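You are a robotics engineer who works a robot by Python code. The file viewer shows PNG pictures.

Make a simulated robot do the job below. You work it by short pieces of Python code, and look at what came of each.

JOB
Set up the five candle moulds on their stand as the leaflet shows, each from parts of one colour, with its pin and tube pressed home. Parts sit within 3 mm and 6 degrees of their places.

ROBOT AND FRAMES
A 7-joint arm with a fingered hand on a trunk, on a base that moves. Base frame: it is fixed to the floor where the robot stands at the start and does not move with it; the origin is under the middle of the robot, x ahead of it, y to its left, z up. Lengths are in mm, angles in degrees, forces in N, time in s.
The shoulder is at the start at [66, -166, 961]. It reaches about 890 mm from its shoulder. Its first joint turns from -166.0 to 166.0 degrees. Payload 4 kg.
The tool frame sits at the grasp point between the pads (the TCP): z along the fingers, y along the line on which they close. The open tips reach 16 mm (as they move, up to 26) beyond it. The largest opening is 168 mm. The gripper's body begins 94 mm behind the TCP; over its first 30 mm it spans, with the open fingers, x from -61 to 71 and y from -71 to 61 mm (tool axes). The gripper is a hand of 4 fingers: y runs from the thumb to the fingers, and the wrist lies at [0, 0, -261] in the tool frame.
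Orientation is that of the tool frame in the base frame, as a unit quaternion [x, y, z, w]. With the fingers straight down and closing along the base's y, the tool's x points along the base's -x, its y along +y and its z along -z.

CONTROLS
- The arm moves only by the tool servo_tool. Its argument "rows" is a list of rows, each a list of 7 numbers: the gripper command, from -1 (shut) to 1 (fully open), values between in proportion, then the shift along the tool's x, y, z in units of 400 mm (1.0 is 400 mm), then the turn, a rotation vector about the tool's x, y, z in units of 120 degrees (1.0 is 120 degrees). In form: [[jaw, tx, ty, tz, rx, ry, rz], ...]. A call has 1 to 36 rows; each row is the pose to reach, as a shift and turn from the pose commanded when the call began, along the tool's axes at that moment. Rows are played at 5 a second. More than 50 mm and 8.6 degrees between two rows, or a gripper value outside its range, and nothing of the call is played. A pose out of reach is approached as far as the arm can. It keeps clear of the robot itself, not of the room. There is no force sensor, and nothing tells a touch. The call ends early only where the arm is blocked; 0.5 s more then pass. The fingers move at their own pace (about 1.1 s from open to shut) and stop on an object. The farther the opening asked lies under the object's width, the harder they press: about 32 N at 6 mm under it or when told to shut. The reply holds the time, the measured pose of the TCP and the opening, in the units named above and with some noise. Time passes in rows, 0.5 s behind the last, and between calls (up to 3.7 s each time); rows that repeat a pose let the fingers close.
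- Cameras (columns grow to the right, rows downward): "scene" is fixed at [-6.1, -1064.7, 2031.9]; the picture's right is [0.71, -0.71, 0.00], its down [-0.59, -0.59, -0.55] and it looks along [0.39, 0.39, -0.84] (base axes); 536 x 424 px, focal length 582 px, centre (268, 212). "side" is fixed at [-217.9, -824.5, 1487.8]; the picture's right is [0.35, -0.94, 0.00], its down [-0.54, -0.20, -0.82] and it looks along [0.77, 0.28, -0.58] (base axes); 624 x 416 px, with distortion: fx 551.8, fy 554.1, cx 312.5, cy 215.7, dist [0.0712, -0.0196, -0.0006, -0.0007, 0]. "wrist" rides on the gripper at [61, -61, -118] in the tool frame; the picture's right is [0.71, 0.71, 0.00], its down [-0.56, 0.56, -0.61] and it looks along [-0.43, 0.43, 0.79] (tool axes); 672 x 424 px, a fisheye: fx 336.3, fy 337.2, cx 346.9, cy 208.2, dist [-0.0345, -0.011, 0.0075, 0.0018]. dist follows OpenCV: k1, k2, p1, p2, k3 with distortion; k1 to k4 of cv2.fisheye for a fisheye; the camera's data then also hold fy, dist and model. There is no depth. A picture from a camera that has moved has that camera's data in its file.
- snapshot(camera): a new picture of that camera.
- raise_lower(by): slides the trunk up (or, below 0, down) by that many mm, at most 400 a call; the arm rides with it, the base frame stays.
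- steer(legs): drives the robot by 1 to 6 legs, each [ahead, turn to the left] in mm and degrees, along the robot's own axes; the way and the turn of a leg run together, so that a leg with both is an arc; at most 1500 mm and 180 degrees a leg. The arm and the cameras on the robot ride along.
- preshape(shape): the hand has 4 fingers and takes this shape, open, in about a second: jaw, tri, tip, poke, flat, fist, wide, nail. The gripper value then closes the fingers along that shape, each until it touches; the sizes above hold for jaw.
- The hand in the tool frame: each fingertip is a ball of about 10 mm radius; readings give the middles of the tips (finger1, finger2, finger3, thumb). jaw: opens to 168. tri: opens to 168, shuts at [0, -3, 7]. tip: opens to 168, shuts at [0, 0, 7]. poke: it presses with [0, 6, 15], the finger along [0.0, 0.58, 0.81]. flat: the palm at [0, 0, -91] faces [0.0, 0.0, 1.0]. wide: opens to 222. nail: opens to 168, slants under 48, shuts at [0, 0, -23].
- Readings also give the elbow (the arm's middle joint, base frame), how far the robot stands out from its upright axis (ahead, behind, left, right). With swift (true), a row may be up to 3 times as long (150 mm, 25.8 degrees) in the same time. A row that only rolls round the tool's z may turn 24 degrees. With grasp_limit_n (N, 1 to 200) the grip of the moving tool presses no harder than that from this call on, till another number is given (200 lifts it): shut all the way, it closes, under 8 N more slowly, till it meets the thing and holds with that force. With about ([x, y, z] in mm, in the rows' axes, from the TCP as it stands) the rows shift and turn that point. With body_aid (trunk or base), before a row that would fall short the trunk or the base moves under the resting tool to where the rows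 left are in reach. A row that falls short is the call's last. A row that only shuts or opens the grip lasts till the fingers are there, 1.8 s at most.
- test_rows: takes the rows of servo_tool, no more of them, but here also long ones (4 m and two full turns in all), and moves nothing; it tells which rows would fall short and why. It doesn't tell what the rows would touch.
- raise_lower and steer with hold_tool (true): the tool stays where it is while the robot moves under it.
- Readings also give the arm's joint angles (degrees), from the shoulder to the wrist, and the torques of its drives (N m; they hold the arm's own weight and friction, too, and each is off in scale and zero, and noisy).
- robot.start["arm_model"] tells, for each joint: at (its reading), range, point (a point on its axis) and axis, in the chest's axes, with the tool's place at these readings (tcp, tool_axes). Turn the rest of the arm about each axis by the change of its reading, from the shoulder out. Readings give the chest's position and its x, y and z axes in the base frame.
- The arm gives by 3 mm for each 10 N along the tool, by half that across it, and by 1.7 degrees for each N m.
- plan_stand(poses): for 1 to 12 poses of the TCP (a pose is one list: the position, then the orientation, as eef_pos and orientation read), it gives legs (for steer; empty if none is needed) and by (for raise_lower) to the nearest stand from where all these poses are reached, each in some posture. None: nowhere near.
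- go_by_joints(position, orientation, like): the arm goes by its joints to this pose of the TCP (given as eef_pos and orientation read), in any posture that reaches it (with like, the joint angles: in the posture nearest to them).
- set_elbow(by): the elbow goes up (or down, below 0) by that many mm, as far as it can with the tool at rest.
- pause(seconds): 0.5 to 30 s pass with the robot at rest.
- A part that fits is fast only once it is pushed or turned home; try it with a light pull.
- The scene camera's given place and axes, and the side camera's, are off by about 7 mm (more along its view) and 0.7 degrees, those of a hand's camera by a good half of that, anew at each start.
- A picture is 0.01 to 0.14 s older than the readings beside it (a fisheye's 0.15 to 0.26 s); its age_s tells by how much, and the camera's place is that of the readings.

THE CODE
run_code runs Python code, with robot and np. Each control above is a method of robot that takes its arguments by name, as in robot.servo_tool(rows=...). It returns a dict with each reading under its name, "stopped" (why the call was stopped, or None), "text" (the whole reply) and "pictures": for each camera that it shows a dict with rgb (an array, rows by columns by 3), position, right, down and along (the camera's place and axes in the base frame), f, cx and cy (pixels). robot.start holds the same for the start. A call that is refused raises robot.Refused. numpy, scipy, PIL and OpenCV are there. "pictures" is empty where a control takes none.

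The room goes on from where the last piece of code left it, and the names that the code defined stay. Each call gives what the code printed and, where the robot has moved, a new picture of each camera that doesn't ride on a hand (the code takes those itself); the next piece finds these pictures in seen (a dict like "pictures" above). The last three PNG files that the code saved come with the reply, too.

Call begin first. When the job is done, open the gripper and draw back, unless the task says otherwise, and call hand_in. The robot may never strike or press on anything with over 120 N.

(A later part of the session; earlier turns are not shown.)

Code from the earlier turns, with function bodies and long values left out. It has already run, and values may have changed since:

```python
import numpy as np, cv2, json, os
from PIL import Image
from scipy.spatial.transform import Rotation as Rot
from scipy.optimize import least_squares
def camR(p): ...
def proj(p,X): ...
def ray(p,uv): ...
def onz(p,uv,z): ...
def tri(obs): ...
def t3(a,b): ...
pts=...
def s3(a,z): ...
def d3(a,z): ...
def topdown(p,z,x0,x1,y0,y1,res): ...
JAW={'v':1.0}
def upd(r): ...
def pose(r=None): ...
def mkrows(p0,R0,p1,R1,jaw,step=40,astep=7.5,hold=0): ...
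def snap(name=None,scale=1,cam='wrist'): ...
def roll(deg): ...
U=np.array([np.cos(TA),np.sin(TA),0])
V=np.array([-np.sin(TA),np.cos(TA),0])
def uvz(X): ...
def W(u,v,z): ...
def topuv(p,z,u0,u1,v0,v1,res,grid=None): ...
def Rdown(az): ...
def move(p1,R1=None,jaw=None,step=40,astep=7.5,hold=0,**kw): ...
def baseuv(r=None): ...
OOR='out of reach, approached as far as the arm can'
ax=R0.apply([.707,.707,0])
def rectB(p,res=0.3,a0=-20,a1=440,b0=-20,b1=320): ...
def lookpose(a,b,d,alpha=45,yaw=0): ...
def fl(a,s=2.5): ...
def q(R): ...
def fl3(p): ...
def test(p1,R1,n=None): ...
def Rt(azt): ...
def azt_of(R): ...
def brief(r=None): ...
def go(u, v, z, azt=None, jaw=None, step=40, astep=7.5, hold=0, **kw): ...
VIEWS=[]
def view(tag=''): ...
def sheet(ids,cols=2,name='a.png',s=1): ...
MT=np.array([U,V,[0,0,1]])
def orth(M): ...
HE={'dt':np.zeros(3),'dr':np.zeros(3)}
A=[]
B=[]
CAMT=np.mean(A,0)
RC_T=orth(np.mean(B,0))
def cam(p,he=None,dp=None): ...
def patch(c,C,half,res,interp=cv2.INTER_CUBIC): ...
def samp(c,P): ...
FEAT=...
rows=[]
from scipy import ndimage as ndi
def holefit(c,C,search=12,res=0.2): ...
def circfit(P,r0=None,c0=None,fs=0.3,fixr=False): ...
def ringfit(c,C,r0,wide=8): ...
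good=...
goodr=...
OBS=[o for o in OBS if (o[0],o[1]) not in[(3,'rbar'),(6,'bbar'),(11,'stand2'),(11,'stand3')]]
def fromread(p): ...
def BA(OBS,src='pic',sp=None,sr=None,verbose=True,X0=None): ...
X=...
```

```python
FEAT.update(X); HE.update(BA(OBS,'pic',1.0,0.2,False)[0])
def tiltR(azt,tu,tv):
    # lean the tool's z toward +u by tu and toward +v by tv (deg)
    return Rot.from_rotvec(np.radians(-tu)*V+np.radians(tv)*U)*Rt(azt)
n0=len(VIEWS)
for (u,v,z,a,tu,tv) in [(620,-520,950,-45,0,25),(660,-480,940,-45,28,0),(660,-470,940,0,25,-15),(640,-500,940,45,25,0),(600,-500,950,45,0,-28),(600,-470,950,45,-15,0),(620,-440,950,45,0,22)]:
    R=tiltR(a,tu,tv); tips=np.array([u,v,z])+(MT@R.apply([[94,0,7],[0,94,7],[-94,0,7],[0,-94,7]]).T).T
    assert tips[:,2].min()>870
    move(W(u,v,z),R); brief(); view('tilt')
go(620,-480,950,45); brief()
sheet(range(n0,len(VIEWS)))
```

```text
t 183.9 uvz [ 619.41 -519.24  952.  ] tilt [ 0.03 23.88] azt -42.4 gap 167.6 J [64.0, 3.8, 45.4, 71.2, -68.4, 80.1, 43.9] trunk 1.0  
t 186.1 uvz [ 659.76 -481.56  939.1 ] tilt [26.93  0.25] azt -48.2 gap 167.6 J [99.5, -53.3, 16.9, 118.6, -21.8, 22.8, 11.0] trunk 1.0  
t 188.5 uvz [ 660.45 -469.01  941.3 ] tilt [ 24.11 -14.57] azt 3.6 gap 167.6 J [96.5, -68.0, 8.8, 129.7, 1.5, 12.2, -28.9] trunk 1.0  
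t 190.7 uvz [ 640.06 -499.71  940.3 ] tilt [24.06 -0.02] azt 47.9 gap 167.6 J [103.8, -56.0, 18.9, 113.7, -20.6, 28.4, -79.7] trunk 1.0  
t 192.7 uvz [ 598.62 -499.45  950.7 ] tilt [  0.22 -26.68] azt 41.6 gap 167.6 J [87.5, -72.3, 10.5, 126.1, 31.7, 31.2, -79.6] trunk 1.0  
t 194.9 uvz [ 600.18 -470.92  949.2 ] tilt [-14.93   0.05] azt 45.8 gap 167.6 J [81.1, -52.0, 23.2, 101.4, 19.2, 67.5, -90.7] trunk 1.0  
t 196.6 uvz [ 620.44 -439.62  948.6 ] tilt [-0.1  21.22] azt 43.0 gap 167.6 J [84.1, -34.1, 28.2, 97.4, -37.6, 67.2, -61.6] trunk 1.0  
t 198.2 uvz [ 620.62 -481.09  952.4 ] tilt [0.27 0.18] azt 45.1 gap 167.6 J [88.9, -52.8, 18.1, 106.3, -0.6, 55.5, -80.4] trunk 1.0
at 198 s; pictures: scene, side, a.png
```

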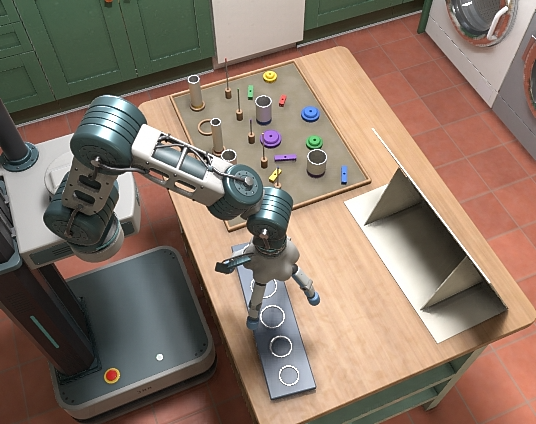

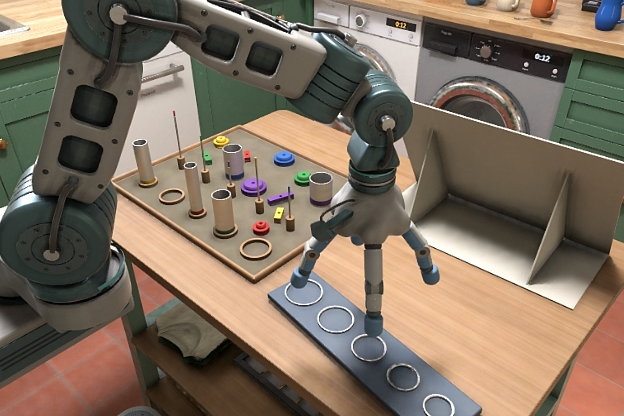

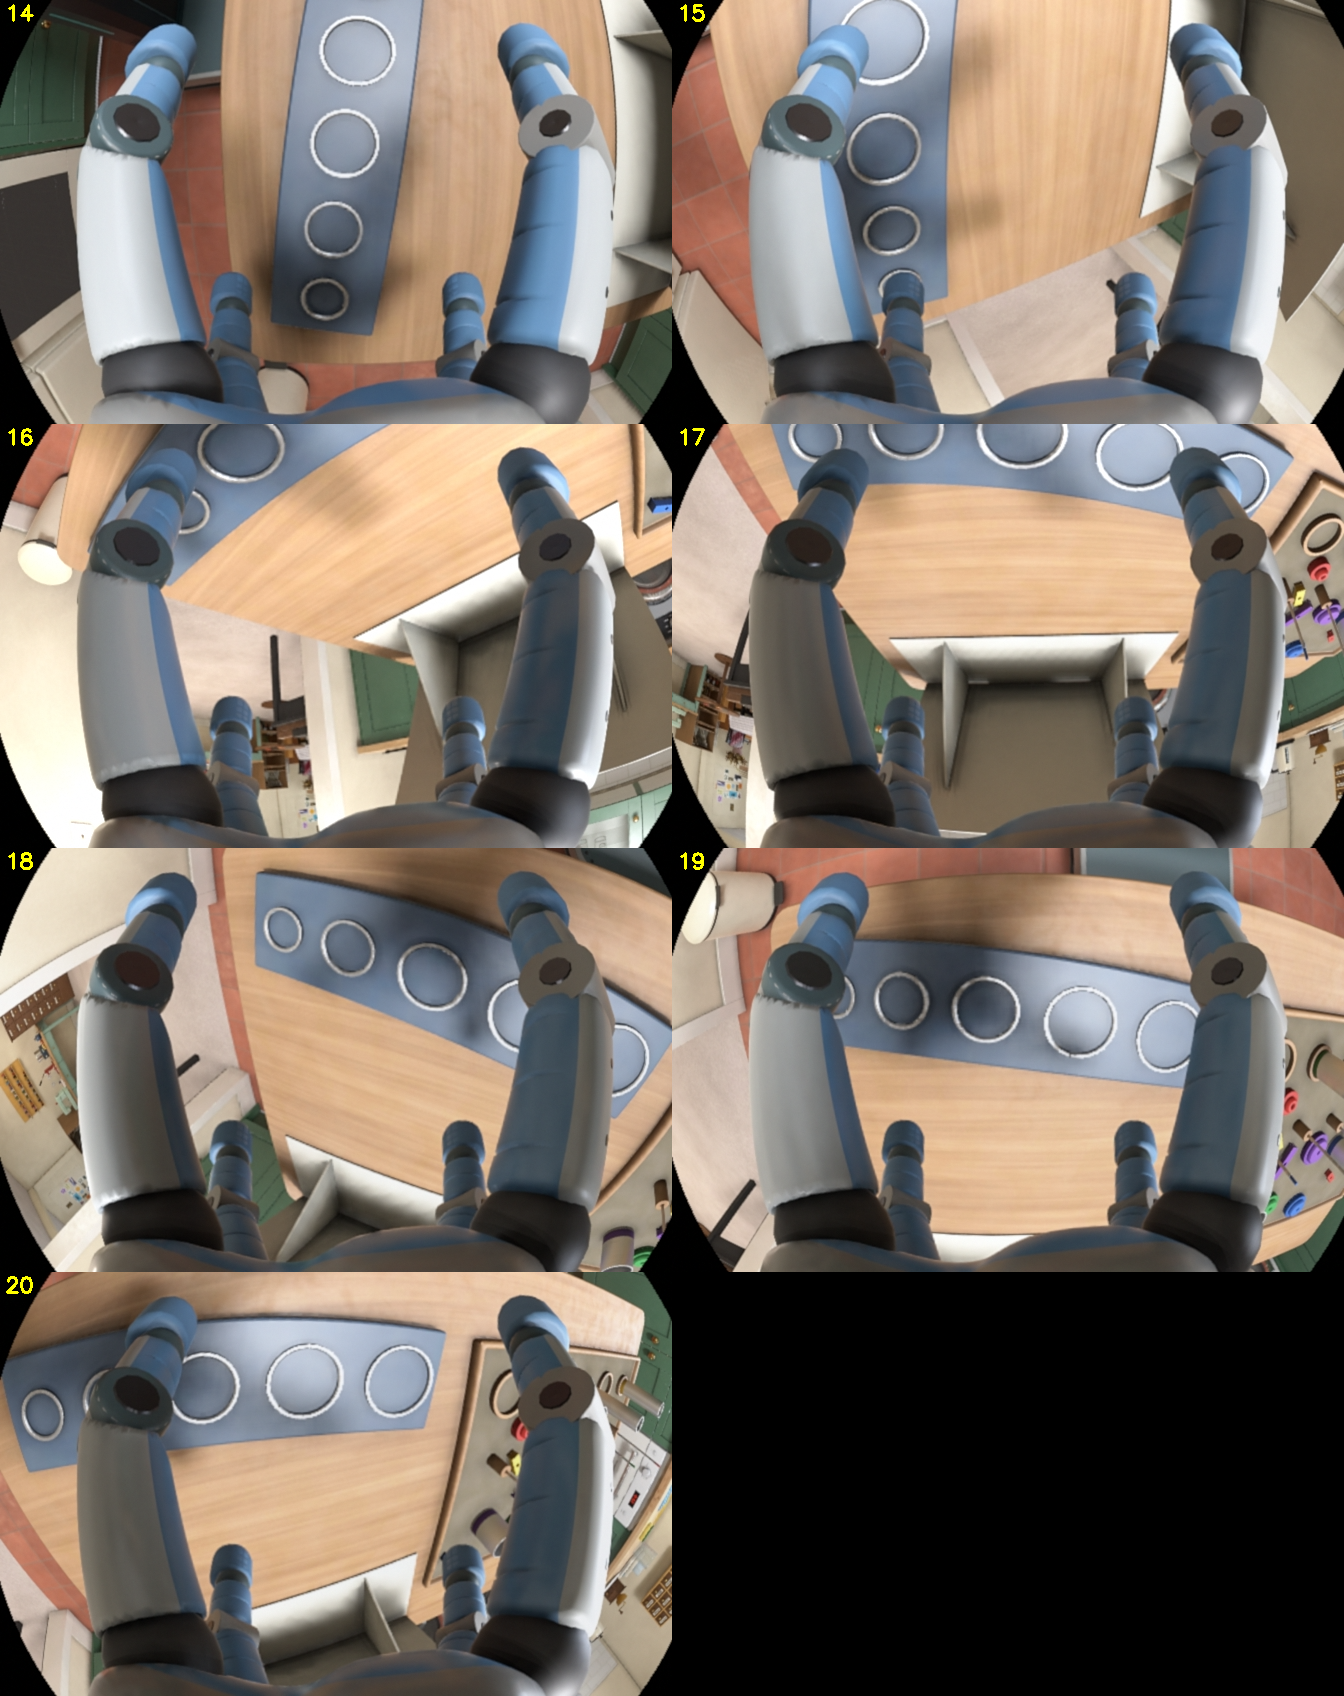

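```python
RR={'stand1':32.0,'stand2':29,'stand3':26,'stand4':23,'stand5':20}
OBS=[o for o in OBS if 'stand' not in o[1]]
for i in range(7,21):
    c=cam(VIEWS[i]); s=[]
    for k,r0 in RR.items():
        uv=proj(c,FEAT[k])[0]
        if not(0<uv[0]<672 and -20<uv[1]<380): continue
        try: X,rr,qq=ringfit(c,FEAT[k],r0,5)
        except Exception as e: continue
        if qq>0.62 and abs(rr-r0)<1: OBS.append((i,k,proj(c,X)[0])); s.append((k[-1],(X-FEAT[k])[:2].round(1).tolist(),round(float(rr),1),round(float(qq),2)))
    print(i,s)
def avgpose(p):
    if p.get('model')!='fisheye' or 'r' not in p: return p
    q=fromread(p); Rc=orth(camR(p)+camR(q)); q.update(position=(p['position']+q['position'])/2,right=Rc[0],down=Rc[1],along=Rc[2]); return q
_fr=fromread
def BA2(OBS,src,sp,sr):
    global VIEWS
    V0=VIEWS
    VIEWS=[{'pic':lambda p:p,'read':fromread,'avg':avgpose}[src](p) for p in V0]
    try: return BA(OBS,'pic',sp,sr)
    finally: VIEWS=V0
for src in('pic','read','avg'):
    print(src); BA2(OBS,src,None,None)
    he,X,dp=BA2(OBS,src,0.7,0.1)
    D=np.array(list(dp.values())); print(' dp sd',D[:,:3].std(0),np.degrees(D[:,3:]).std(0),'cam offset in tool',RC_T.T@he['dt'])
print({k:v.round(1).tolist() for k,v in X.items()})
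```

```text
7 [('1', [-0.8, -0.9], 31.9, 0.9), ('2', [-0.4, -1.0], 28.8, 0.94), ('3', [-0.1, -1.3], 25.7, 0.89), ('4', [0.2, -1.6], 22.8, 0.8), ('5', [0.4, -1.9], 19.7, 0.81)]
8 [('2', [-0.7, -0.6], 29.0, 0.86), ('3', [-0.2, -0.8], 25.8, 0.86), ('4', [0.5, -0.7], 22.8, 0.84), ('5', [0.9, -0.8], 19.8, 0.79)]
9 [('1', [-2.2, 0.2], 31.8, 1.0), ('2', [-1.7, 0.2], 28.8, 0.94), ('3', [-1.3, 0.3], 25.7, 0.87), ('5', [-0.1, -0.2], 19.9, 0.7)]
10 [('3', [-1.2, -0.4], 25.8, 0.91), ('4', [-0.7, -0.3], 22.8, 1.0), ('5', [0.0, 0.1], 19.8, 0.92)]
11 [('1', [-1.1, 0.7], 31.8, 0.7), ('2', [-1.1, -0.3], 29.0, 0.97), ('3', [-0.8, -0.9], 26.1, 1.0), ('4', [-0.5, -1.4], 23.2, 1.0), ('5', [-0.4, -2.0], 20.0, 0.77)]
12 [('2', [-2.0, -0.1], 28.9, 1.0), ('3', [-1.5, -0.7], 25.8, 0.87), ('4', [-1.3, -1.2], 22.9, 0.81), ('5', [-0.5, -1.4], 19.9, 0.76)]
13 [('3', [-0.6, -0.3], 26.1, 0.7), ('4', [-0.5, -0.8], 23.0, 0.88), ('5', [-0.3, -1.3], 20.0, 0.89)]
14 [('2', [-1.2, -3.3], 29.1, 1.0), ('3', [-0.6, -3.3], 26.0, 1.0), ('4', [-0.0, -3.3], 22.9, 0.9), ('5', [0.5, -3.3], 19.8, 0.93)]
15 [('3', [-4.6, 0.6], 25.9, 0.88), ('4', [-4.2, 0.7], 22.8, 0.87)]
16 [('3', [-4.9, 0.3], 25.9, 0.63)]
17 [('2', [-3.8, -1.0], 28.9, 0.63)]
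18 [('3', [-0.6, 2.2], 25.8, 0.94), ('4', [-0.2, 2.2], 22.8, 0.97), ('5', [0.5, 2.2], 19.8, 0.92)]
19 [('1', [0.2, -0.1], 32.1, 0.74), ('2', [0.6, -0.6], 29.2, 0.99), ('3', [1.0, -1.1], 26.0, 0.93), ('4', [1.4, -1.7], 22.9, 0.84)]
20 [('1', [-1.3, -3.2], 31.9, 1.0), ('2', [-0.7, -3.4], 29.0, 1.0), ('3', [-0.1, -3.7], 25.9, 0.76), ('5', [1.0, -4.0], 19.9, 0.91)]
pic
pic None rms px 0.57 dt [ 0.55 -1.53  6.59] dr deg [-0.29  0.1   0.08] sd [0.16 0.21 0.18 0.63 0.52 0.48]
pic 0.7 rms px 0.09 dt [ 0.66 -2.19  6.79] dr deg [-0.14  0.11  0.09] sd [0.45 0.62 0.73 1.3  1.66 1.94]
 dp sd [0.37 0.45 0.44] [0.03 0.03 0.05] cam offset in tool [-1.26  2.19  6.7 ]
read
pic None rms px 0.58 dt [ 0.37 -2.57  7.61] dr deg [-0.13  0.07 -0.11] sd [0.16 0.22 0.18 0.66 0.54 0.52]
pic 0.7 rms px 0.09 dt [ 1.4  -2.59  7.29] dr deg [-0.11  0.27 -0.08] sd [0.45 0.64 0.73 1.3  1.7  1.95]
 dp sd [0.47 0.43 0.4 ] [0.03 0.04 0.05] cam offset in tool [-0.74  2.71  7.34]
avg
pic None rms px 0.44 dt [ 0.48 -2.06  7.08] dr deg [-0.21  0.09 -0.  ] sd [0.15 0.18 0.16 0.58 0.51 0.41]
pic 0.7 rms px 0.08 dt [ 1.03 -2.4   7.05] dr deg [-0.13  0.19  0.01] sd [0.44 0.62 0.72 1.29 1.65 1.9 ]
 dp sd [0.32 0.36 0.33] [0.03 0.02 0.04] cam offset in tool [-0.99  2.45  7.04]
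{'bbar': [944.9, -200.9, 819.5], 'bbase': [953.7, 29.2, 825.0], 'gbar': [828.2, 173.3, 819.6], 'gbase': [919.2, -71.0, 825.2], 'pbar': [824.7, -90.2, 819.4], 'pbase': [814.8, -12.6, 825.2], 'rbar': [901.4, 107.0, 819.6], 'rbase': [720.5, -139.4, 825.1], 'stand1': [639.3, -338.3, 820.2], 'stand2': [627.7, -421.4, 820.2], 'stand3': [617.0, -498.6, 820.1], 'stand4': [607.1, -569.8, 820.1], 'stand5': [598.0, -635.3, 820.0], 'ybar': [777.0, -133.9, 819.6], 'ybase': [905.7, 211.1, 824.7]}
at 198 s; pictures: none, as the robot has not moved
```

```python
he,X,dp=BA2(OBS,'avg',0.5,0.06)
HE.update(he); FEAT.update(X); DP=dict(dp)
def vc(i):
    p=VIEWS[i] if isinstance(i,(int,np.integer)) else i
    return cam(avgpose(p),None,DP.get(p['id']))
rows=[]
for k in [k for k in FEAT if 'top' in k]:
    rows.append(np.hstack([patch(vc(i),FEAT[k]+[7,4,2],35,0.45) for i in range(7)]))
Image.fromarray(np.vstack(rows)).save('a.png')
import matplotlib; matplotlib.use('Agg'); import matplotlib.pyplot as plt
def rzmap(C,ids,r0,r1,z0,z1,res=0.25):
    th=np.radians(np.arange(0,360,6)); D=np.stack([np.cos(th),np.sin(th),0*th],1)
    rs=np.arange(r0,r1,res); zs=np.arange(z0,z1,res*2); M=np.zeros((len(zs),len(rs)))
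    for i in ids:
        c=vc(i)
        for a,z in enumerate(zs):
            I=np.nan_to_num(samp(c,np.array([C[0],C[1],z])+D[:,None,:]*rs[None,:,None]))
            g=np.linalg.norm(np.gradient(I,axis=1),axis=2)/res
            M[a]+=np.sqrt(g).mean(0)
    return rs,zs,M
fig,ax=plt.subplots(2,3,figsize=(18,11))
for a,k in zip(ax.ravel(),['pbase','bbase','gbase','ybase','rbase']):
    rs,zs,M=rzmap(FEAT[k],good[k],1,34,798,832); a.imshow(M,origin='lower',extent=[rs[0],rs[-1],zs[0],zs[-1]]); a.set_title(k); a.grid(alpha=.3)
plt.tight_layout(); plt.savefig('b.png',dpi=90); plt.close()
```

```text
pic 0.5 rms px 0.10 dt [ 1.02 -2.42  7.16] dr deg [-0.14  0.19 -0.  ] sd [0.35 0.48 0.52 1.07 1.27 1.42]
Traceback (most recent call last):
  File "code34", line 11, in <module>
    import matplotlib; matplotlib.use('Agg'); import matplotlib.pyplot as plt
    ^^^^^^^^^^^^^^^^^
ModuleNotFoundError: No module named 'matplotlib'
at 198 s; pictures: a.png
```

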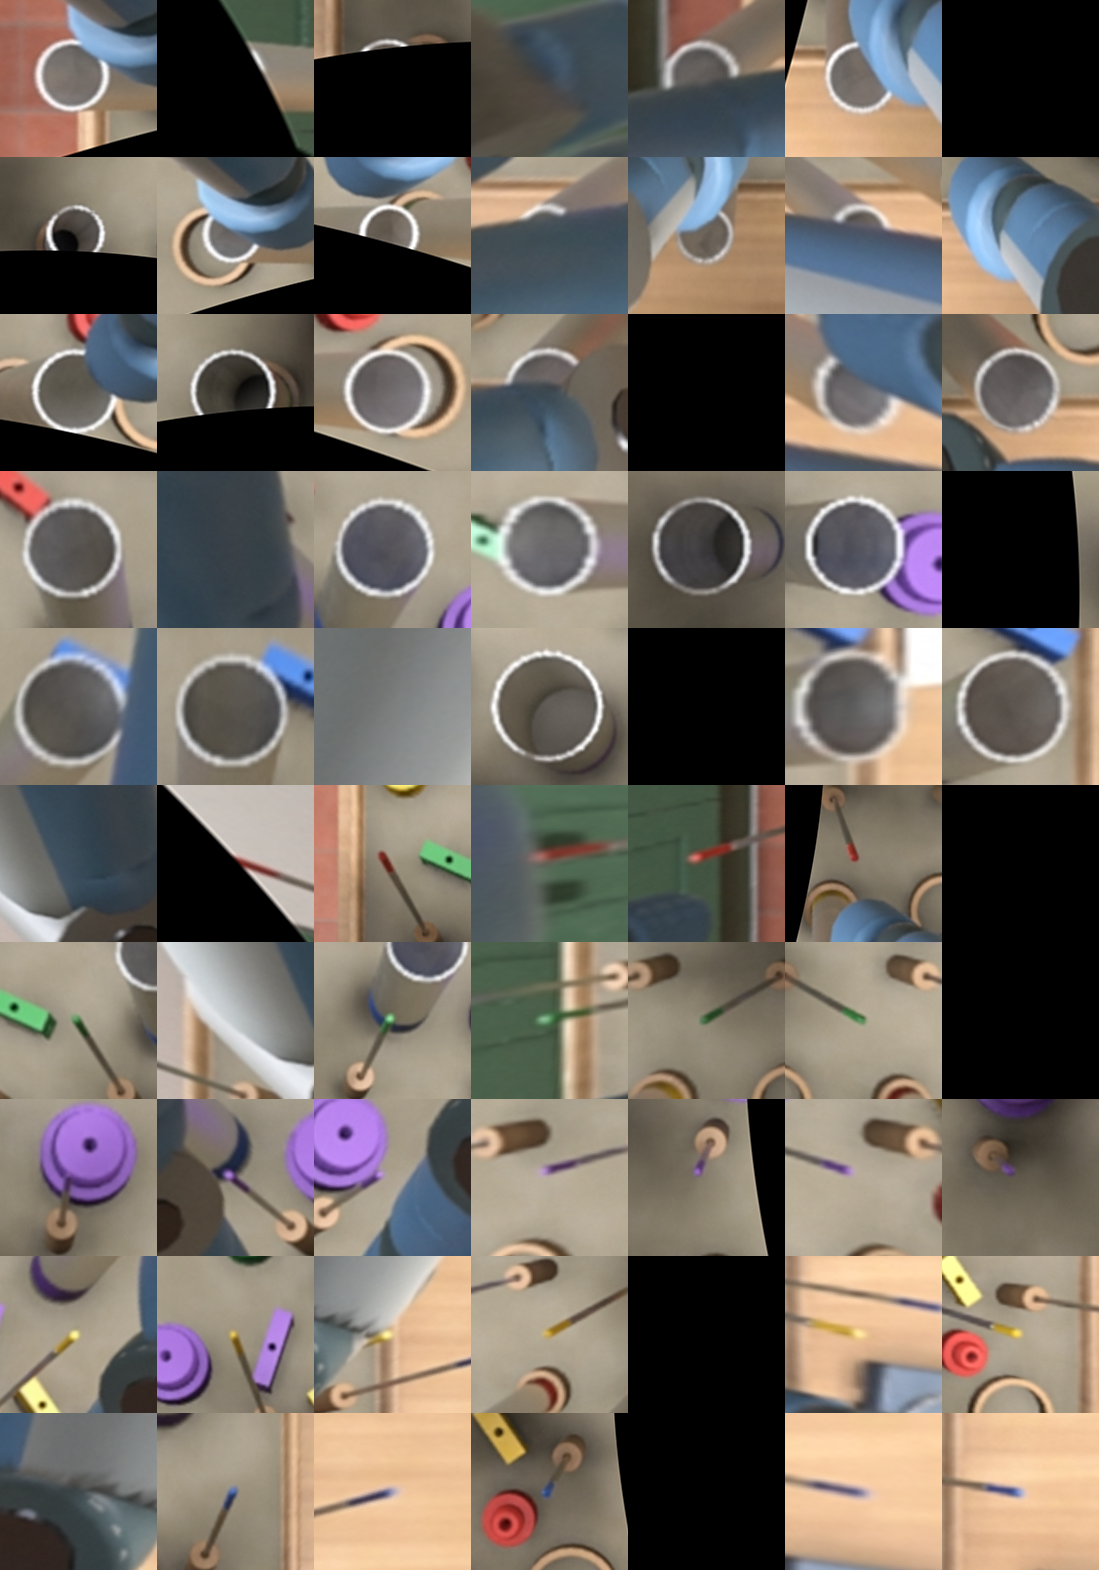

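```python
def rzmap(C,ids,r0,r1,z0,z1,res=0.25):
    th=np.radians(np.arange(0,360,6)); D=np.stack([np.cos(th),np.sin(th),0*th],1)
    rs=np.arange(r0,r1,res); zs=np.arange(z0,z1,res); M=np.zeros((len(zs),len(rs)))
    for i in ids:
        c=vc(i)
        for a,z in enumerate(zs):
            I=np.nan_to_num(samp(c,np.array([C[0],C[1],z])+D[:,None,:]*rs[None,:,None]))
            g=np.linalg.norm(np.gradient(I,axis=1),axis=2)/res
            M[a]+=np.sqrt(g).mean(0)
    return rs,zs,M
def heat(rs,zs,M,title,k=4):
    im=cv2.applyColorMap((255*(M-M.min())/(np.ptp(M))).astype(np.uint8)[::-1],cv2.COLORMAP_VIRIDIS)[...,::-1]
    im=np.ascontiguousarray(cv2.resize(im,None,fx=k,fy=k,interpolation=cv2.INTER_LINEAR)); res=rs[1]-rs[0]
    for r in np.arange(np.ceil(rs[0]/5)*5,rs[-1],5):
        x=int(((r-rs[0])/res+.5)*k); im[::4,x]=255; cv2.putText(im,'%d'%r,(x+2,im.shape[0]-4),0,0.4,(255,255,255),1)
    for z in np.arange(np.ceil(zs[0]/5)*5,zs[-1],5):
        y=int(((zs[-1]-z)/res+.5)*k); im[y,::4]=255; cv2.putText(im,'%d'%z,(2,y-2),0,0.4,(255,255,255),1)
    cv2.putText(im,title,(60,16),0,0.6,(255,100,100),2); return im
def grid(ims,cols,name):
    h=max(i.shape[0] for i in ims); w=max(i.shape[1] for i in ims)
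    ims=[np.pad(i,((0,h-i.shape[0]),(0,w-i.shape[1]),(0,0))) for i in ims]
    while len(ims)%cols: ims.append(np.zeros_like(ims[0]))
    Image.fromarray(np.vstack([np.hstack(ims[i:i+cols]) for i in range(0,len(ims),cols)]).astype(np.uint8)).save(name)
hs=[heat(*rzmap(FEAT[k],good[k],1,34,798,832),k) for k in ['pbase','bbase','gbase','ybase','rbase']]
hs.append(heat(*rzmap(FEAT['stand3'],[8,10,11,12,14,18,19],10,43,798,832),'ring3'))
grid(hs,3,'b.png')
TR={'ytube top':([0,4,5],14.5),'rtube top':([0,1,2,4],11.5),'gtube top':([0,1,2,5,6],17.5),'btube top':([0,2,3,4,5],20.5),'ptube top':([0,1,3,5,6],23.5)}
for k,(ids,r0) in TR.items():
    C=FEAT[k]+[7,4,2] if k+'_' not in FEAT else FEAT[k+'_']
    for it in range(2):
        ob=[];rr=[]
        for i in ids:
            c=vc(i); X,r_,qq=ringfit(c,C,r0,4); rr.append((round(float(r_),1),round(float(qq),2)))
            if qq>0.35: ob.append((c,proj(c,X)[0]))
        C,e=tri(ob)
    FEAT[k+'_']=C; print(k,C,rr,e)
```

```text
ytube top [670.09 188.83 910.87] [(15.1, 0.84), (14.7, 0.6), (15.2, 0.72)] [[-0.2, -0.2], [0.2, 0.3], [0.4, -0.1]]
rtube top [670.1    5.19 926.36] [(12.0, 0.64), (11.9, 0.56), (11.9, 0.56), (13.5, 0.72)] [[0.7, -0.2], [0.6, 0.4], [-0.1, -0.2], [-0.2, -1.1]]
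gtube top [669.03 -86.21 897.02] [(17.9, 0.59), (18.0, 0.62), (17.9, 0.92), (19.1, 0.39), (19.7, 0.67)] [[0.5, -1.4], [1.7, -1.3], [-0.4, -1.0], [2.5, 1.5], [0.3, -1.0]]
btube top [825.82  65.47 880.86] [(21.1, 0.98), (21.2, 1.0), (21.3, 0.94), (21.0, 1.0), (21.0, 0.97)] [[-0.0, 0.1], [-0.1, -0.1], [0.2, -0.0], [-0.2, 0.2], [0.0, -0.1]]
ptube top [ 884.56 -155.24  865.96] [(23.9, 0.89), (24.0, 1.0), (24.0, 1.0), (24.8, 0.73), (24.0, 1.0)] [[-0.3, 0.1], [-0.0, 0.2], [0.4, 0.1], [0.1, -0.3], [0.1, -0.0]]
at 198 s; pictures: b.png
```

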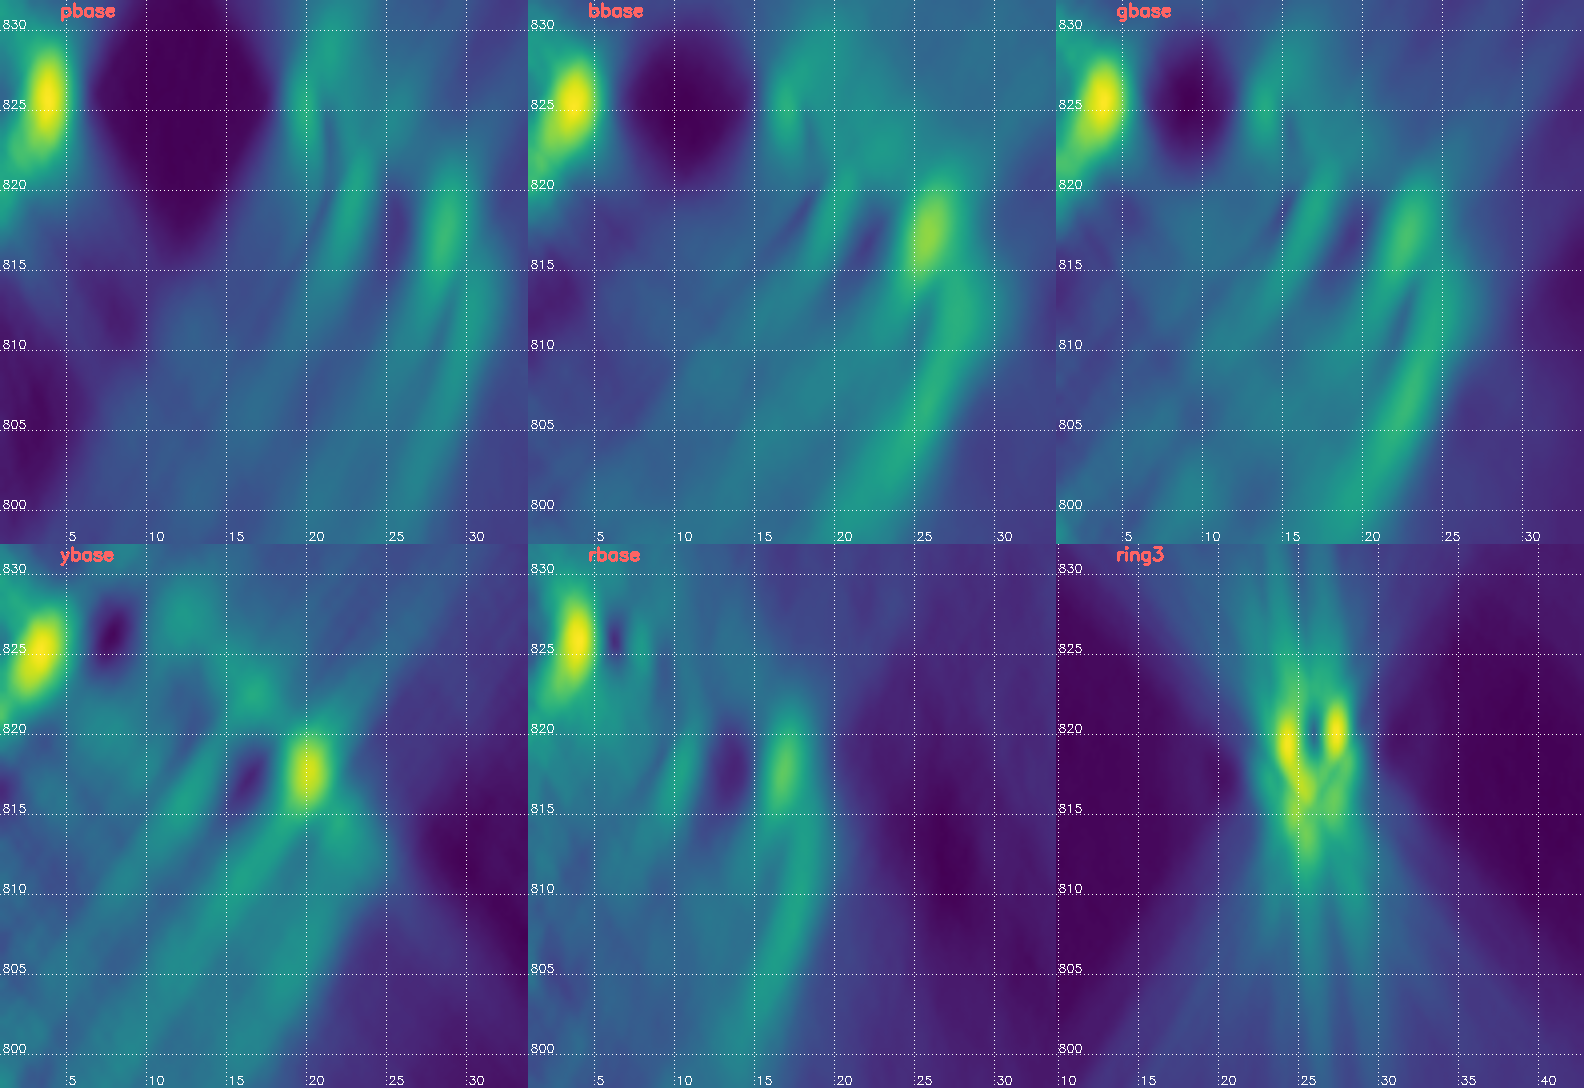

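```python
hs=[heat(*rzmap(FEAT['ptube top_'],[0,1,3,6],12,36,795,830),'ptube'),heat(*rzmap(FEAT['btube top_'],[0,2,3,4,5],12,36,795,830),'btube')]
grid(hs,2,'b.png')
# planar surface heights by texture correlation
def zscan(C,half,ids,zs,res=0.8,sig=6):
    out=[]
    for z in zs:
        P=[]
        for i in ids:
            g=patch(vc(i),[C[0],C[1],z],half,res).astype(float).mean(2); g=ndi.gaussian_filter(g,0.8)-ndi.gaussian_filter(g,sig); P.append((g/np.linalg.norm(g)).ravel())
        P=np.array(P); M=P@P.T; out.append((M.sum()-len(ids))/(len(ids)*(len(ids)-1)))
    return np.array(out)
zs=np.arange(794,815,1.0)
s=zscan([720,-480],35,[7,8,14,16,17,18,19,20],zs); print('table',zs[s.argmax()],s.round(2))
s=zscan([870,5],16,[0,2,3,4,5],zs); print('tray',zs[s.argmax()],s.round(2))
rows=[]
for k in 'rgpyb':
    C=FEAT[k+'pin top']+[7,4,2]
    rows.append(np.hstack([patch(vc(i),[C[0],C[1],831],20,0.2) for i in range(7)]))
Image.fromarray(np.vstack(rows)).save('a.png')
```

```text
table 801.0 [0.38 0.45 0.53 0.61 0.69 0.76 0.81 0.82 0.79 0.72 0.63 0.53 0.43 0.34 0.26 0.19 0.14 0.11 0.09 0.07 0.05]
tray 806.0 [-0.04 -0.02  0.    0.03  0.06  0.1   0.13  0.17  0.2   0.23  0.26  0.28  0.28  0.26  0.24  0.21  0.18  0.15  0.12  0.09  0.08]
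at 198 s; pictures: b.png, a.png
```

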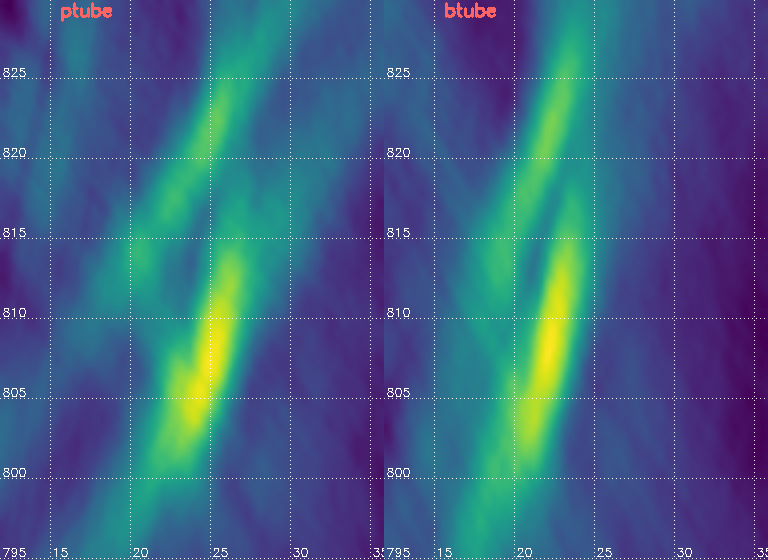

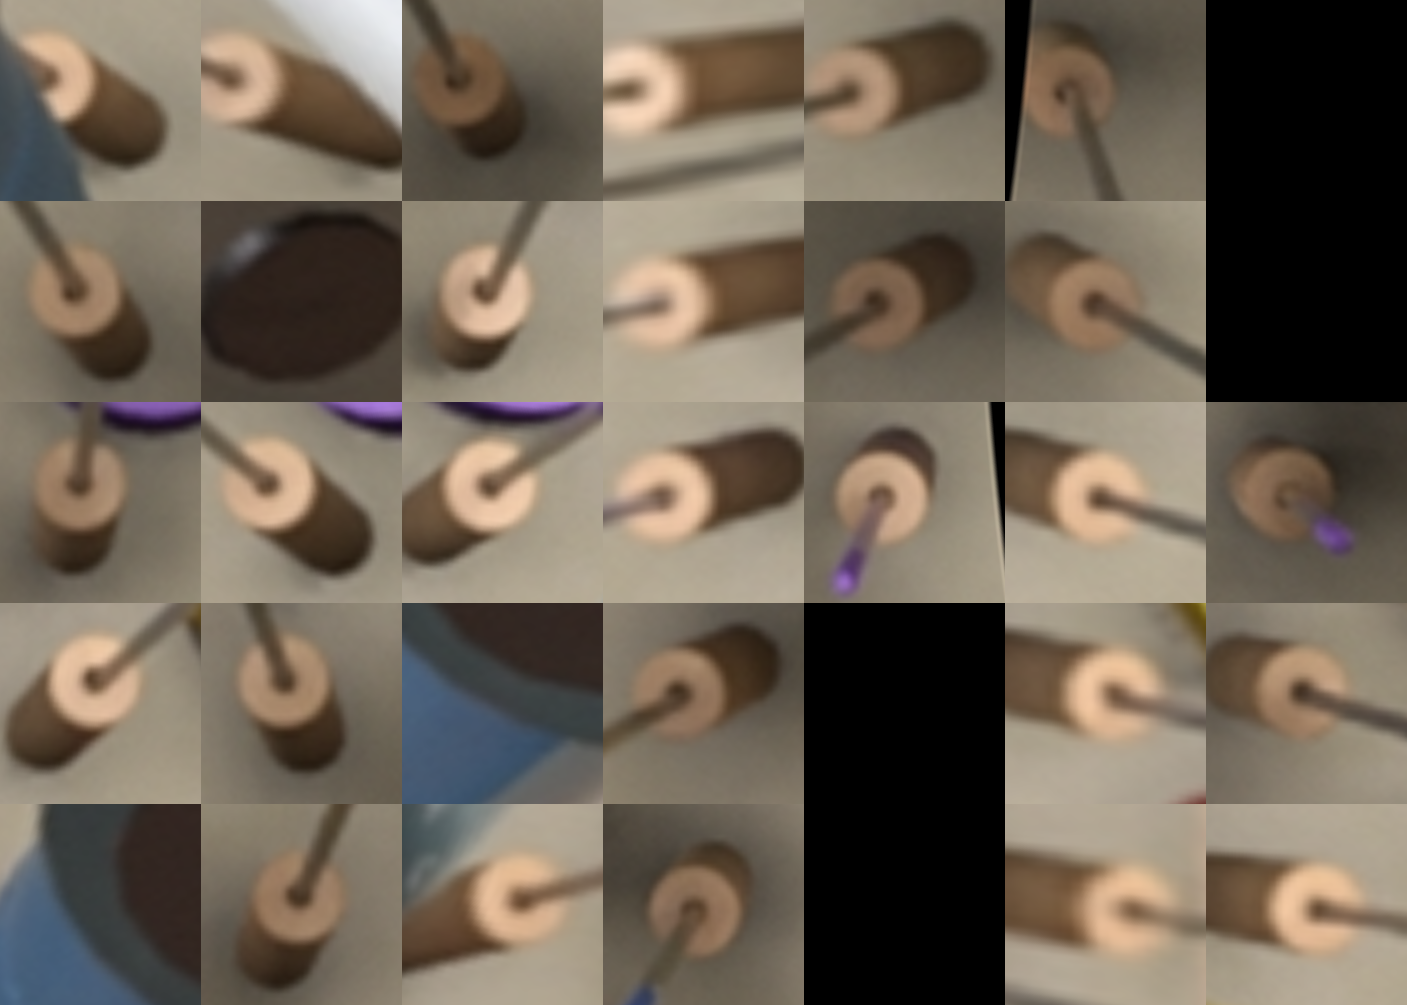

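```python
hp={'r':{2:(457,78),4:(853,90),5:(1068,91),1:(237,78)},'g':{0:(76,290),2:(484,292),4:(878,303),5:(1095,303),3:(662,303)},'p':{0:(79,484),1:(268,483),2:(489,485),3:(665,496),4:(881,496),5:(1099,497)},
'y':{0:(95,681),1:(285,681),3:(680,693),5:(1113,693),6:(1301,691)},'b':{1:(298,898),2:(519,901),3:(695,910),5:(1128,910),6:(1317,909)}}
tp={'r':{2:(382,855),4:(694,858),5:(855,858)},'g':{0:(76,1020),2:(390,1020),4:(705,1020),5:(862,1020)},'p':{1:(229,1176),3:(547,1170),4:(698,1171),5:(849,1170),6:(1008,1170)},'y':{0:(75,1335),1:(233,1335),3:(548,1333),6:(1018,1333)},'b':{1:(233,1491),3:(547,1493),6:(1019,1493),2:(392,1492)}}
for row,k in enumerate('rgpyb'):
    C=FEAT[k+'pin top']+[7,4,2]
    ob=[(vc(i),proj(vc(i),[C[0]-(y-201*row-100)*.2,C[1]-(x-201*i-100)*.2,831])[0]) for i,(x,y) in hp[k].items()]
    H,e=tri(ob); FEAT[k+'holder']=H
    ob=[(vc(i),proj(vc(i),[C[0]-(y-157*(row+5)-78)*.45,C[1]-(x-157*i-78)*.45,C[2]])[0]) for i,(x,y) in tp[k].items()]
    T,e2=tri(ob); FEAT[k+'pin']=T
    print(k,'holder',H,np.abs(e).max(),'top',T,np.abs(e2).max())
def toolcam(rgb=None):
    p=VIEWS[0]; Rc=Rot.from_rotvec(HE['dr']).as_matrix()@RC_T
    c={k:p[k] for k in('f','cx','cy','fy','dist','model')}; c.update(position=CAMT+RC_T.T@HE['dt'],right=Rc[0],down=Rc[1],along=Rc[2],rgb=rgb); return c
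TC=toolcam(); print(TC['position'])
def onplane(c,uv,ax,val):
    d=ray(c,uv); return c['position']+d*(val-c['position'][ax])/d[ax]
for n,a,b in [('open',(140,120),(554,123)),('-0.4',(190,146),(505,140)),('shut',(256,180),(440,182)),('base',(160,375),(530,370))]:
    print(n,onplane(TC,a,0,12 if n!='base' else 0),onplane(TC,b,1,-12 if n!='base' else 0))
print('far knuckles open',onplane(TC,(232,352),1,0),onplane(TC,(458,352),0,0))
im=cv2.resize(VIEWS[13]['rgb'],None,fx=2.5,fy=2.5,interpolation=cv2.INTER_CUBIC)
for t in VIEWS[13]['r']['fingertips']:
    t=np.array(t); d=t-TC['position']; d/=np.linalg.norm(d); a=np.cross(d,[0,0,1]); a/=np.linalg.norm(a); b=np.cross(d,a)
    th=np.linspace(0,2*np.pi,40); P=proj(TC,t+10*(np.cos(th)[:,None]*a+np.sin(th)[:,None]*b))
    cv2.polylines(im,[((P+.5)*2.5).astype(np.int32)],True,(255,255,0),1)
Image.fromarray(im).save('a.png')
```

```text
r holder [765.11 188.57 835.27] 0.5 top [765.05 184.67 956.17] 0.3
g holder [765.07  96.49 835.19] 0.4 top [764.51  93.48 924.86] 0.3
p holder [764.95   4.6  835.41] 0.2 top [765.08   4.52 894.63] 0.9
y holder [764.81 -87.52 835.19] 0.2 top [762.05 -89.31 940.56] 0.5
b holder [ 764.56 -179.42  835.29] 0.2 top [ 764.31 -179.57  910.15] 0.4
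[  60.08  -58.85 -111.62]
open [ 12.   -75.66 -51.38] [ 75.53 -12.   -53.37]
-0.4 [ 12.   -62.28 -47.53] [ 64.11 -12.   -47.16]
shut [ 12.   -43.62 -42.28] [ 44.99 -12.   -44.72]
base [  0.   -45.81 -92.97] [ 46.49   0.   -91.87]
far knuckles open [-74.85   0.   -43.35] [  0.    71.94 -44.01]
at 198 s; pictures: a.png
```

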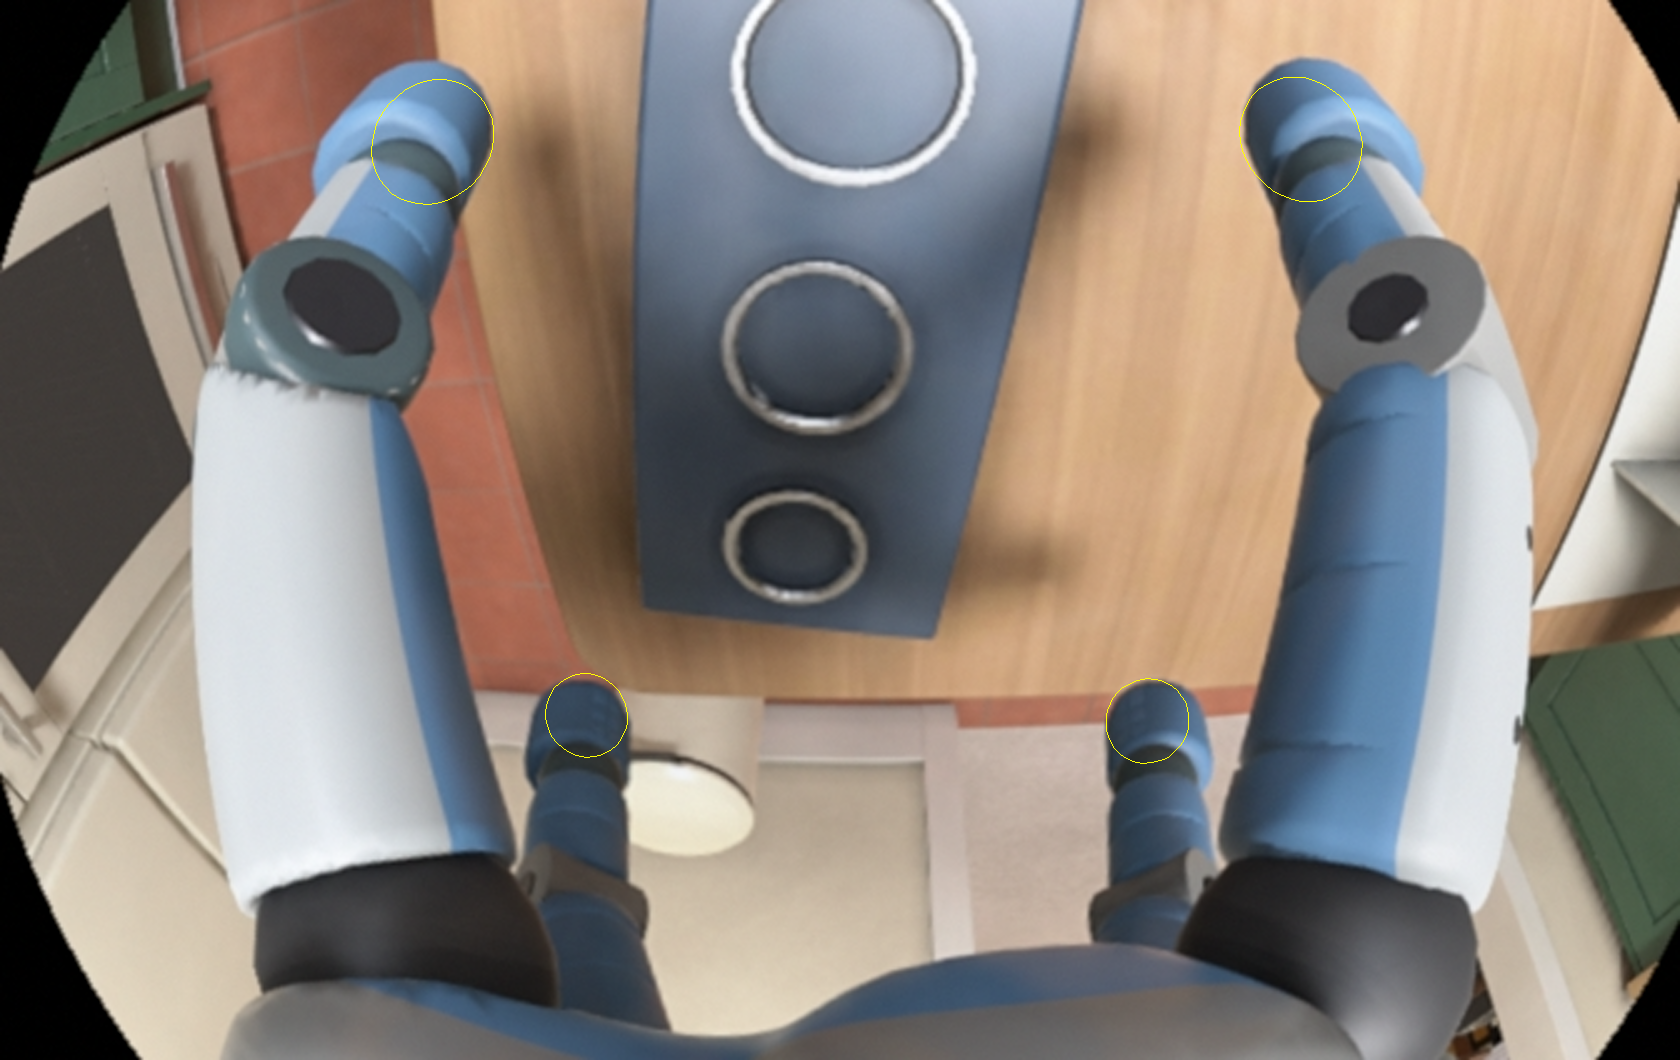

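```python
def step(d,jaw=None,n=None,hold=0,rot=None,**kw):
    # shift by d (table frame) from the commanded pose
    p0,R0=pose()
    if jaw is not None: JAW['v']=jaw
    dt=R0.inv().apply(MT.T@np.array(d,float)); rv=np.zeros(3) if rot is None else R0.inv().apply(MT.T@np.array(rot,float))
    n=n or max(1,int(np.ceil(max(np.linalg.norm(dt)/30,np.linalg.norm(rv)/6))))
    rows=[[float(JAW['v'])]+[float(x) for x in dt*i/n/400]+[float(x) for x in rv*i/n/120] for i in range(1,n+1)]
    r=upd(robot.servo_tool(rows=rows+[rows[-1]]*hold,**kw))
    if r['stopped'] or OOR in r: print('STOP/SHORT',r['stopped'],r.get(OOR))
    return r
def locate(p,keys):
    # camera correction from the stand's rings
    c0=cam(avgpose(p)); ob=[]
    for k in keys:
        X,rr,qq=ringfit(c0,FEAT[k],RR[k],4)
        if qq>0.6: ob.append((FEAT[k],proj(c0,X)[0]))
    def f(x):
        c=cam(avgpose(p),None,x*[1,1,1,1e-3,1e-3,1e-3])
        return np.concatenate([(proj(c,[o[0] for o in ob])-[o[1] for o in ob]).ravel()/0.12,x[:3]/1.0,x[3:]/1.0])
    x=least_squares(f,np.zeros(6)).x*[1,1,1,1e-3,1e-3,1e-3]; DP[p['id']]=x
    return len(ob)
def tcp_of(p):
    c=vc(p); Rw=camR(c).T@camR(TC); return c['position']-Rw@TC['position'],Rw
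go(620,-470,890,-52); cum=np.zeros(3); ref=None
for d in [(0,0,0),(.5,0,0),(.5,0,0),(1,0,0),(-2,0,0),(0,.5,0),(0,.5,0),(0,-1,0),(0,0,-1),(0,0,-1),(0,0,-20),(0,0,22),(0,0,0)]:
    if ref is not None: step(d)
    cum+=d; p=view('test'); n=locate(p,['stand2','stand3','stand4','stand5']); t,Rw=tcp_of(p)
    if ref is None: ref=t; print(ref)
    print(d,n,'true-cmd',t-ref-cum,'read-true',uvz(p['r']['eef_pos'])-t,'avg-true',-DP[p['id']][:3],'tilt',np.degrees(Rw[:2,2]))
```

```text
[ 619.99 -469.54  888.07]
(0, 0, 0) 4 true-cmd [0. 0. 0.] read-true [-0.15  1.68  0.03] avg-true [0.08 0.38 0.56] tilt [-0.28 -0.27]
(0.5, 0, 0) 4 true-cmd [-0.5   0.02  0.1 ] read-true [-0.15  1.66  0.03] avg-true [0.14 0.33 0.52] tilt [-0.29 -0.28]
(0.5, 0, 0) 4 true-cmd [-1.01  0.02  0.09] read-true [-0.14  1.66  0.05] avg-true [0.16 0.33 0.53] tilt [-0.29 -0.28]
(1, 0, 0) 4 true-cmd [-0.38  0.28 -0.01] read-true [0.4  1.12 0.25] avg-true [0.59 0.46 0.46] tilt [-0.26 -0.27]
(-2, 0, 0) 4 true-cmd [-0.56 -0.07 -0.14] read-true [ 0.14  0.33 -0.63] avg-true [ 0.56 -0.11  0.18] tilt [-0.28 -0.26]
(0, 0.5, 0) 4 true-cmd [-0.56 -0.55 -0.19] read-true [ 0.14  0.32 -0.57] avg-true [ 0.55 -0.11  0.22] tilt [-0.28 -0.25]
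(0, 0.5, 0) 4 true-cmd [-1.17  0.14 -0.08] read-true [-0.06  0.53 -0.29] avg-true [ 0.38 -0.08 -0.06] tilt [-0.25 -0.21]
(0, -1, 0) 4 true-cmd [-0.94  0.39  0.21] read-true [0.18 0.16 0.63] avg-true [ 0.44 -0.31  1.06] tilt [-0.24 -0.25]
(0, 0, -1) 4 true-cmd [-0.91  0.3  -0.04] read-true [ 0.04  0.76 -0.03] avg-true [ 0.08 -0.32  0.26] tilt [-0.32 -0.24]
(0, 0, -1) 4 true-cmd [-0.92  0.2  -0.02] read-true [-0.17  0.87 -0.05] avg-true [0.41 0.39 0.03] tilt [-0.29 -0.24]
(0, 0, -20) 4 true-cmd [-1.15 -0.49  0.06] read-true [0.98 1.18 0.87] avg-true [0.8  0.4  0.91] tilt [-0.22 -0.25]
(0, 0, 22) 4 true-cmd [-0.81 -0.69  0.24] read-true [-0.22  0.05  1.7 ] avg-true [-0.16 -0.17  0.57] tilt [-0.28 -0.24]
(0, 0, 0) 4 true-cmd [-0.78 -0.6   0.25] read-true [-0.24 -0.04  1.59] avg-true [-0.15 -0.32  0.48] tilt [-0.28 -0.25]
at 213 s; pictures: scene, side
```

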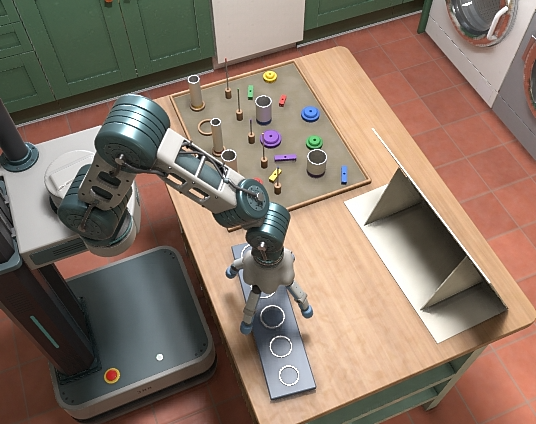

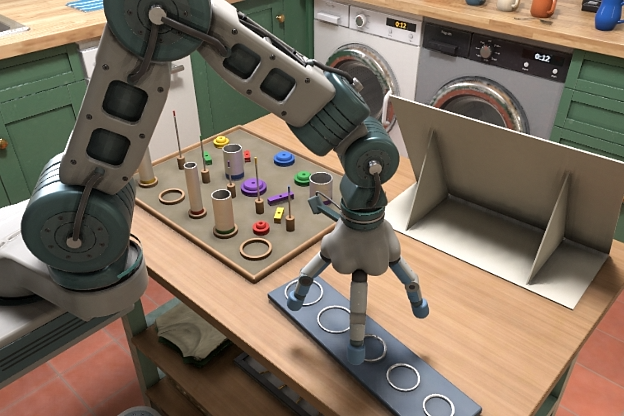

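```python
COL='pbgyr'; RING={c:'stand%d'%(i+1) for i,c in enumerate(COL)}
RF={c:29-3*i for i,c in enumerate(COL)}; RT={c:25-3*i for i,c in enumerate(COL)}; LT={c:60+15*i for i,c in enumerate(COL)}
ZT=805.7
FEAT['gtube top_']=np.array([669.5,-86.8,895.8]); FEAT['rtube top_'][2]=925.8
OB_={}
for c in COL:
    OB_[c+'base']=(*FEAT[c+'base'][:2],RF[c],825)
    OB_[c+'tube']=(*FEAT[c+'tube top_'][:2],RT[c],ZT+LT[c])
    OB_[c+'pin']=(*((FEAT[c+'pin']+FEAT[c+'holder'])/2)[:2],3.5 if c in 'ryg' else 2,ZT+LT[c]+31)
    OB_[c+'holder']=(*FEAT[c+'holder'][:2],9,836)
    OB_[c+'bar']=(*FEAT[c+'bar'][:2],RT[c]+5,820)
def jawv(gap): return gap/168*2-1
def handpts(gaps,shape='jaw'):
    # gaps: (x pair, y pair)
    S=[]
    for d,g in [((1,0),gaps[0]),((-1,0),gaps[0]),((0,1),gaps[1]),((0,-1),gaps[1])]:
        if g is None: tip=(124,-12.6); kn=(87,-60)
        else: tip=(g/2+9.5,6.5); kn=(np.interp(g,[0,50,100,168],[45,63,72,76]),np.interp(g,[0,50,168],[-43,-47,-52]))
        for (a,b,r0,r1) in [(tip,kn,12,13.5),(kn,(45,-102),13.5,14.5)]:
            for s in np.linspace(0,1,9):
                r=a[0]+(b[0]-a[0])*s; S.append((d[0]*r,d[1]*r,a[1]+(b[1]-a[1])*s,r0+(r1-r0)*s))
    for a in np.radians(np.arange(0,360,15)):
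        for z,r in[(-106,35),(-125,36),(-145,30)]: S.append((r*np.cos(a),r*np.sin(a),z,15))
    S+=[(0,0,-106,15),(18,0,-106,15),(-18,0,-106,15),(0,18,-106,15),(0,-18,-106,15),(63,-63,-122,20),(55,-55,-150,14),(40,-40,-180,14),(0,0,-190,42),(0,0,-261,55)]
    return np.array(S,float)
def clearance(pos,azt,gaps,skip=(),R=None):
    S=handpts(gaps); R=MT@(R or Rt(azt)).as_matrix(); P=np.array(pos)+S[:,:3]@R.T; best=(1e9,'')
    for k,(u,v,r,zt) in OB_.items():
        if k in skip: continue
        dh=np.clip(np.hypot(P[:,0]-u,P[:,1]-v)-r,0,None); dz=np.clip(P[:,2]-zt,0,None)
        d=(np.hypot(dh,dz)-S[:,3]).min()
        if d<best[0]: best=(round(float(d),1),k)
    return best
for c in COL:
    g=2*RF[c]+14; res=[(a,*clearance([*FEAT[c+'base'][:2],823],a,(g,g),[c+'base'])) for a in range(-90,136,15)]
    print(c,res)
```

```text
p [(-90, -13.6, 'btube'), (-75, -8.7, 'pbar'), (-60, -3.0, 'pbar'), (-45, 1.9, 'pholder'), (-30, -11.3, 'pholder'), (-15, -13.6, 'btube'), (0, -13.6, 'btube'), (15, -8.7, 'pbar'), (30, -3.0, 'pbar'), (45, 1.9, 'pholder'), (60, -11.3, 'pholder'), (75, -13.6, 'btube'), (90, -13.6, 'btube'), (105, -15.3, 'ypin'), (120, -3.0, 'pbar'), (135, 1.9, 'pholder')]
b [(-90, 26.2, 'gbase'), (-75, 21.6, 'rbar'), (-60, 17.0, 'rbar'), (-45, 18.5, 'rbar'), (-30, 23.0, 'gbase'), (-15, 21.5, 'gbase'), (0, 26.2, 'gbase'), (15, 21.6, 'rbar'), (30, 17.0, 'rbar'), (45, 18.5, 'rbar'), (60, 23.0, 'gbase'), (75, 21.5, 'gbase'), (90, 26.2, 'gbase'), (105, 21.6, 'rbar'), (120, 17.0, 'rbar'), (135, 18.5, 'rbar')]
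g [(-90, 1.9, 'ptube'), (-75, 10.6, 'pbar'), (-60, 14.5, 'pbar'), (-45, 2.2, 'ptube'), (-30, -7.8, 'ptube'), (-15, -7.9, 'ptube'), (0, 1.9, 'ptube'), (15, 10.6, 'pbar'), (30, 14.5, 'pbar'), (45, 2.2, 'ptube'), (60, -7.8, 'ptube'), (75, -7.9, 'ptube'), (90, 1.9, 'ptube'), (105, 10.6, 'pbar'), (120, 14.5, 'pbar'), (135, 2.2, 'ptube')]
y [(-90, 16.3, 'gbar'), (-75, 10.3, 'gbar'), (-60, 9.1, 'gbar'), (-45, 13.0, 'gbar'), (-30, 21.0, 'gbar'), (-15, 25.5, 'gbar'), (0, 16.3, 'gbar'), (15, 10.3, 'gbar'), (30, 9.1, 'gbar'), (45, 13.0, 'gbar'), (60, 21.0, 'gbar'), (75, 25.5, 'gbar'), (90, 16.3, 'gbar'), (105, 10.3, 'gbar'), (120, 9.1, 'gbar'), (135, 13.0, 'gbar')]
r [(-90, -9.4, 'ybar'), (-75, -9.0, 'ybar'), (-60, -12.6, 'gtube'), (-45, -13.9, 'gtube'), (-30, -10.9, 'gtube'), (-15, -6.6, 'ybar'), (0, -9.4, 'ybar'), (15, -9.0, 'ybar'), (30, -12.6, 'gtube'), (45, -13.9, 'gtube'), (60, -10.9, 'gtube'), (75, -6.6, 'ybar'), (90, -9.4, 'ybar'), (105, -9.0, 'ybar'), (120, -12.6, 'gtube'), (135, -13.9, 'gtube')]
at 213 s; pictures: none, as the robot has not moved
```

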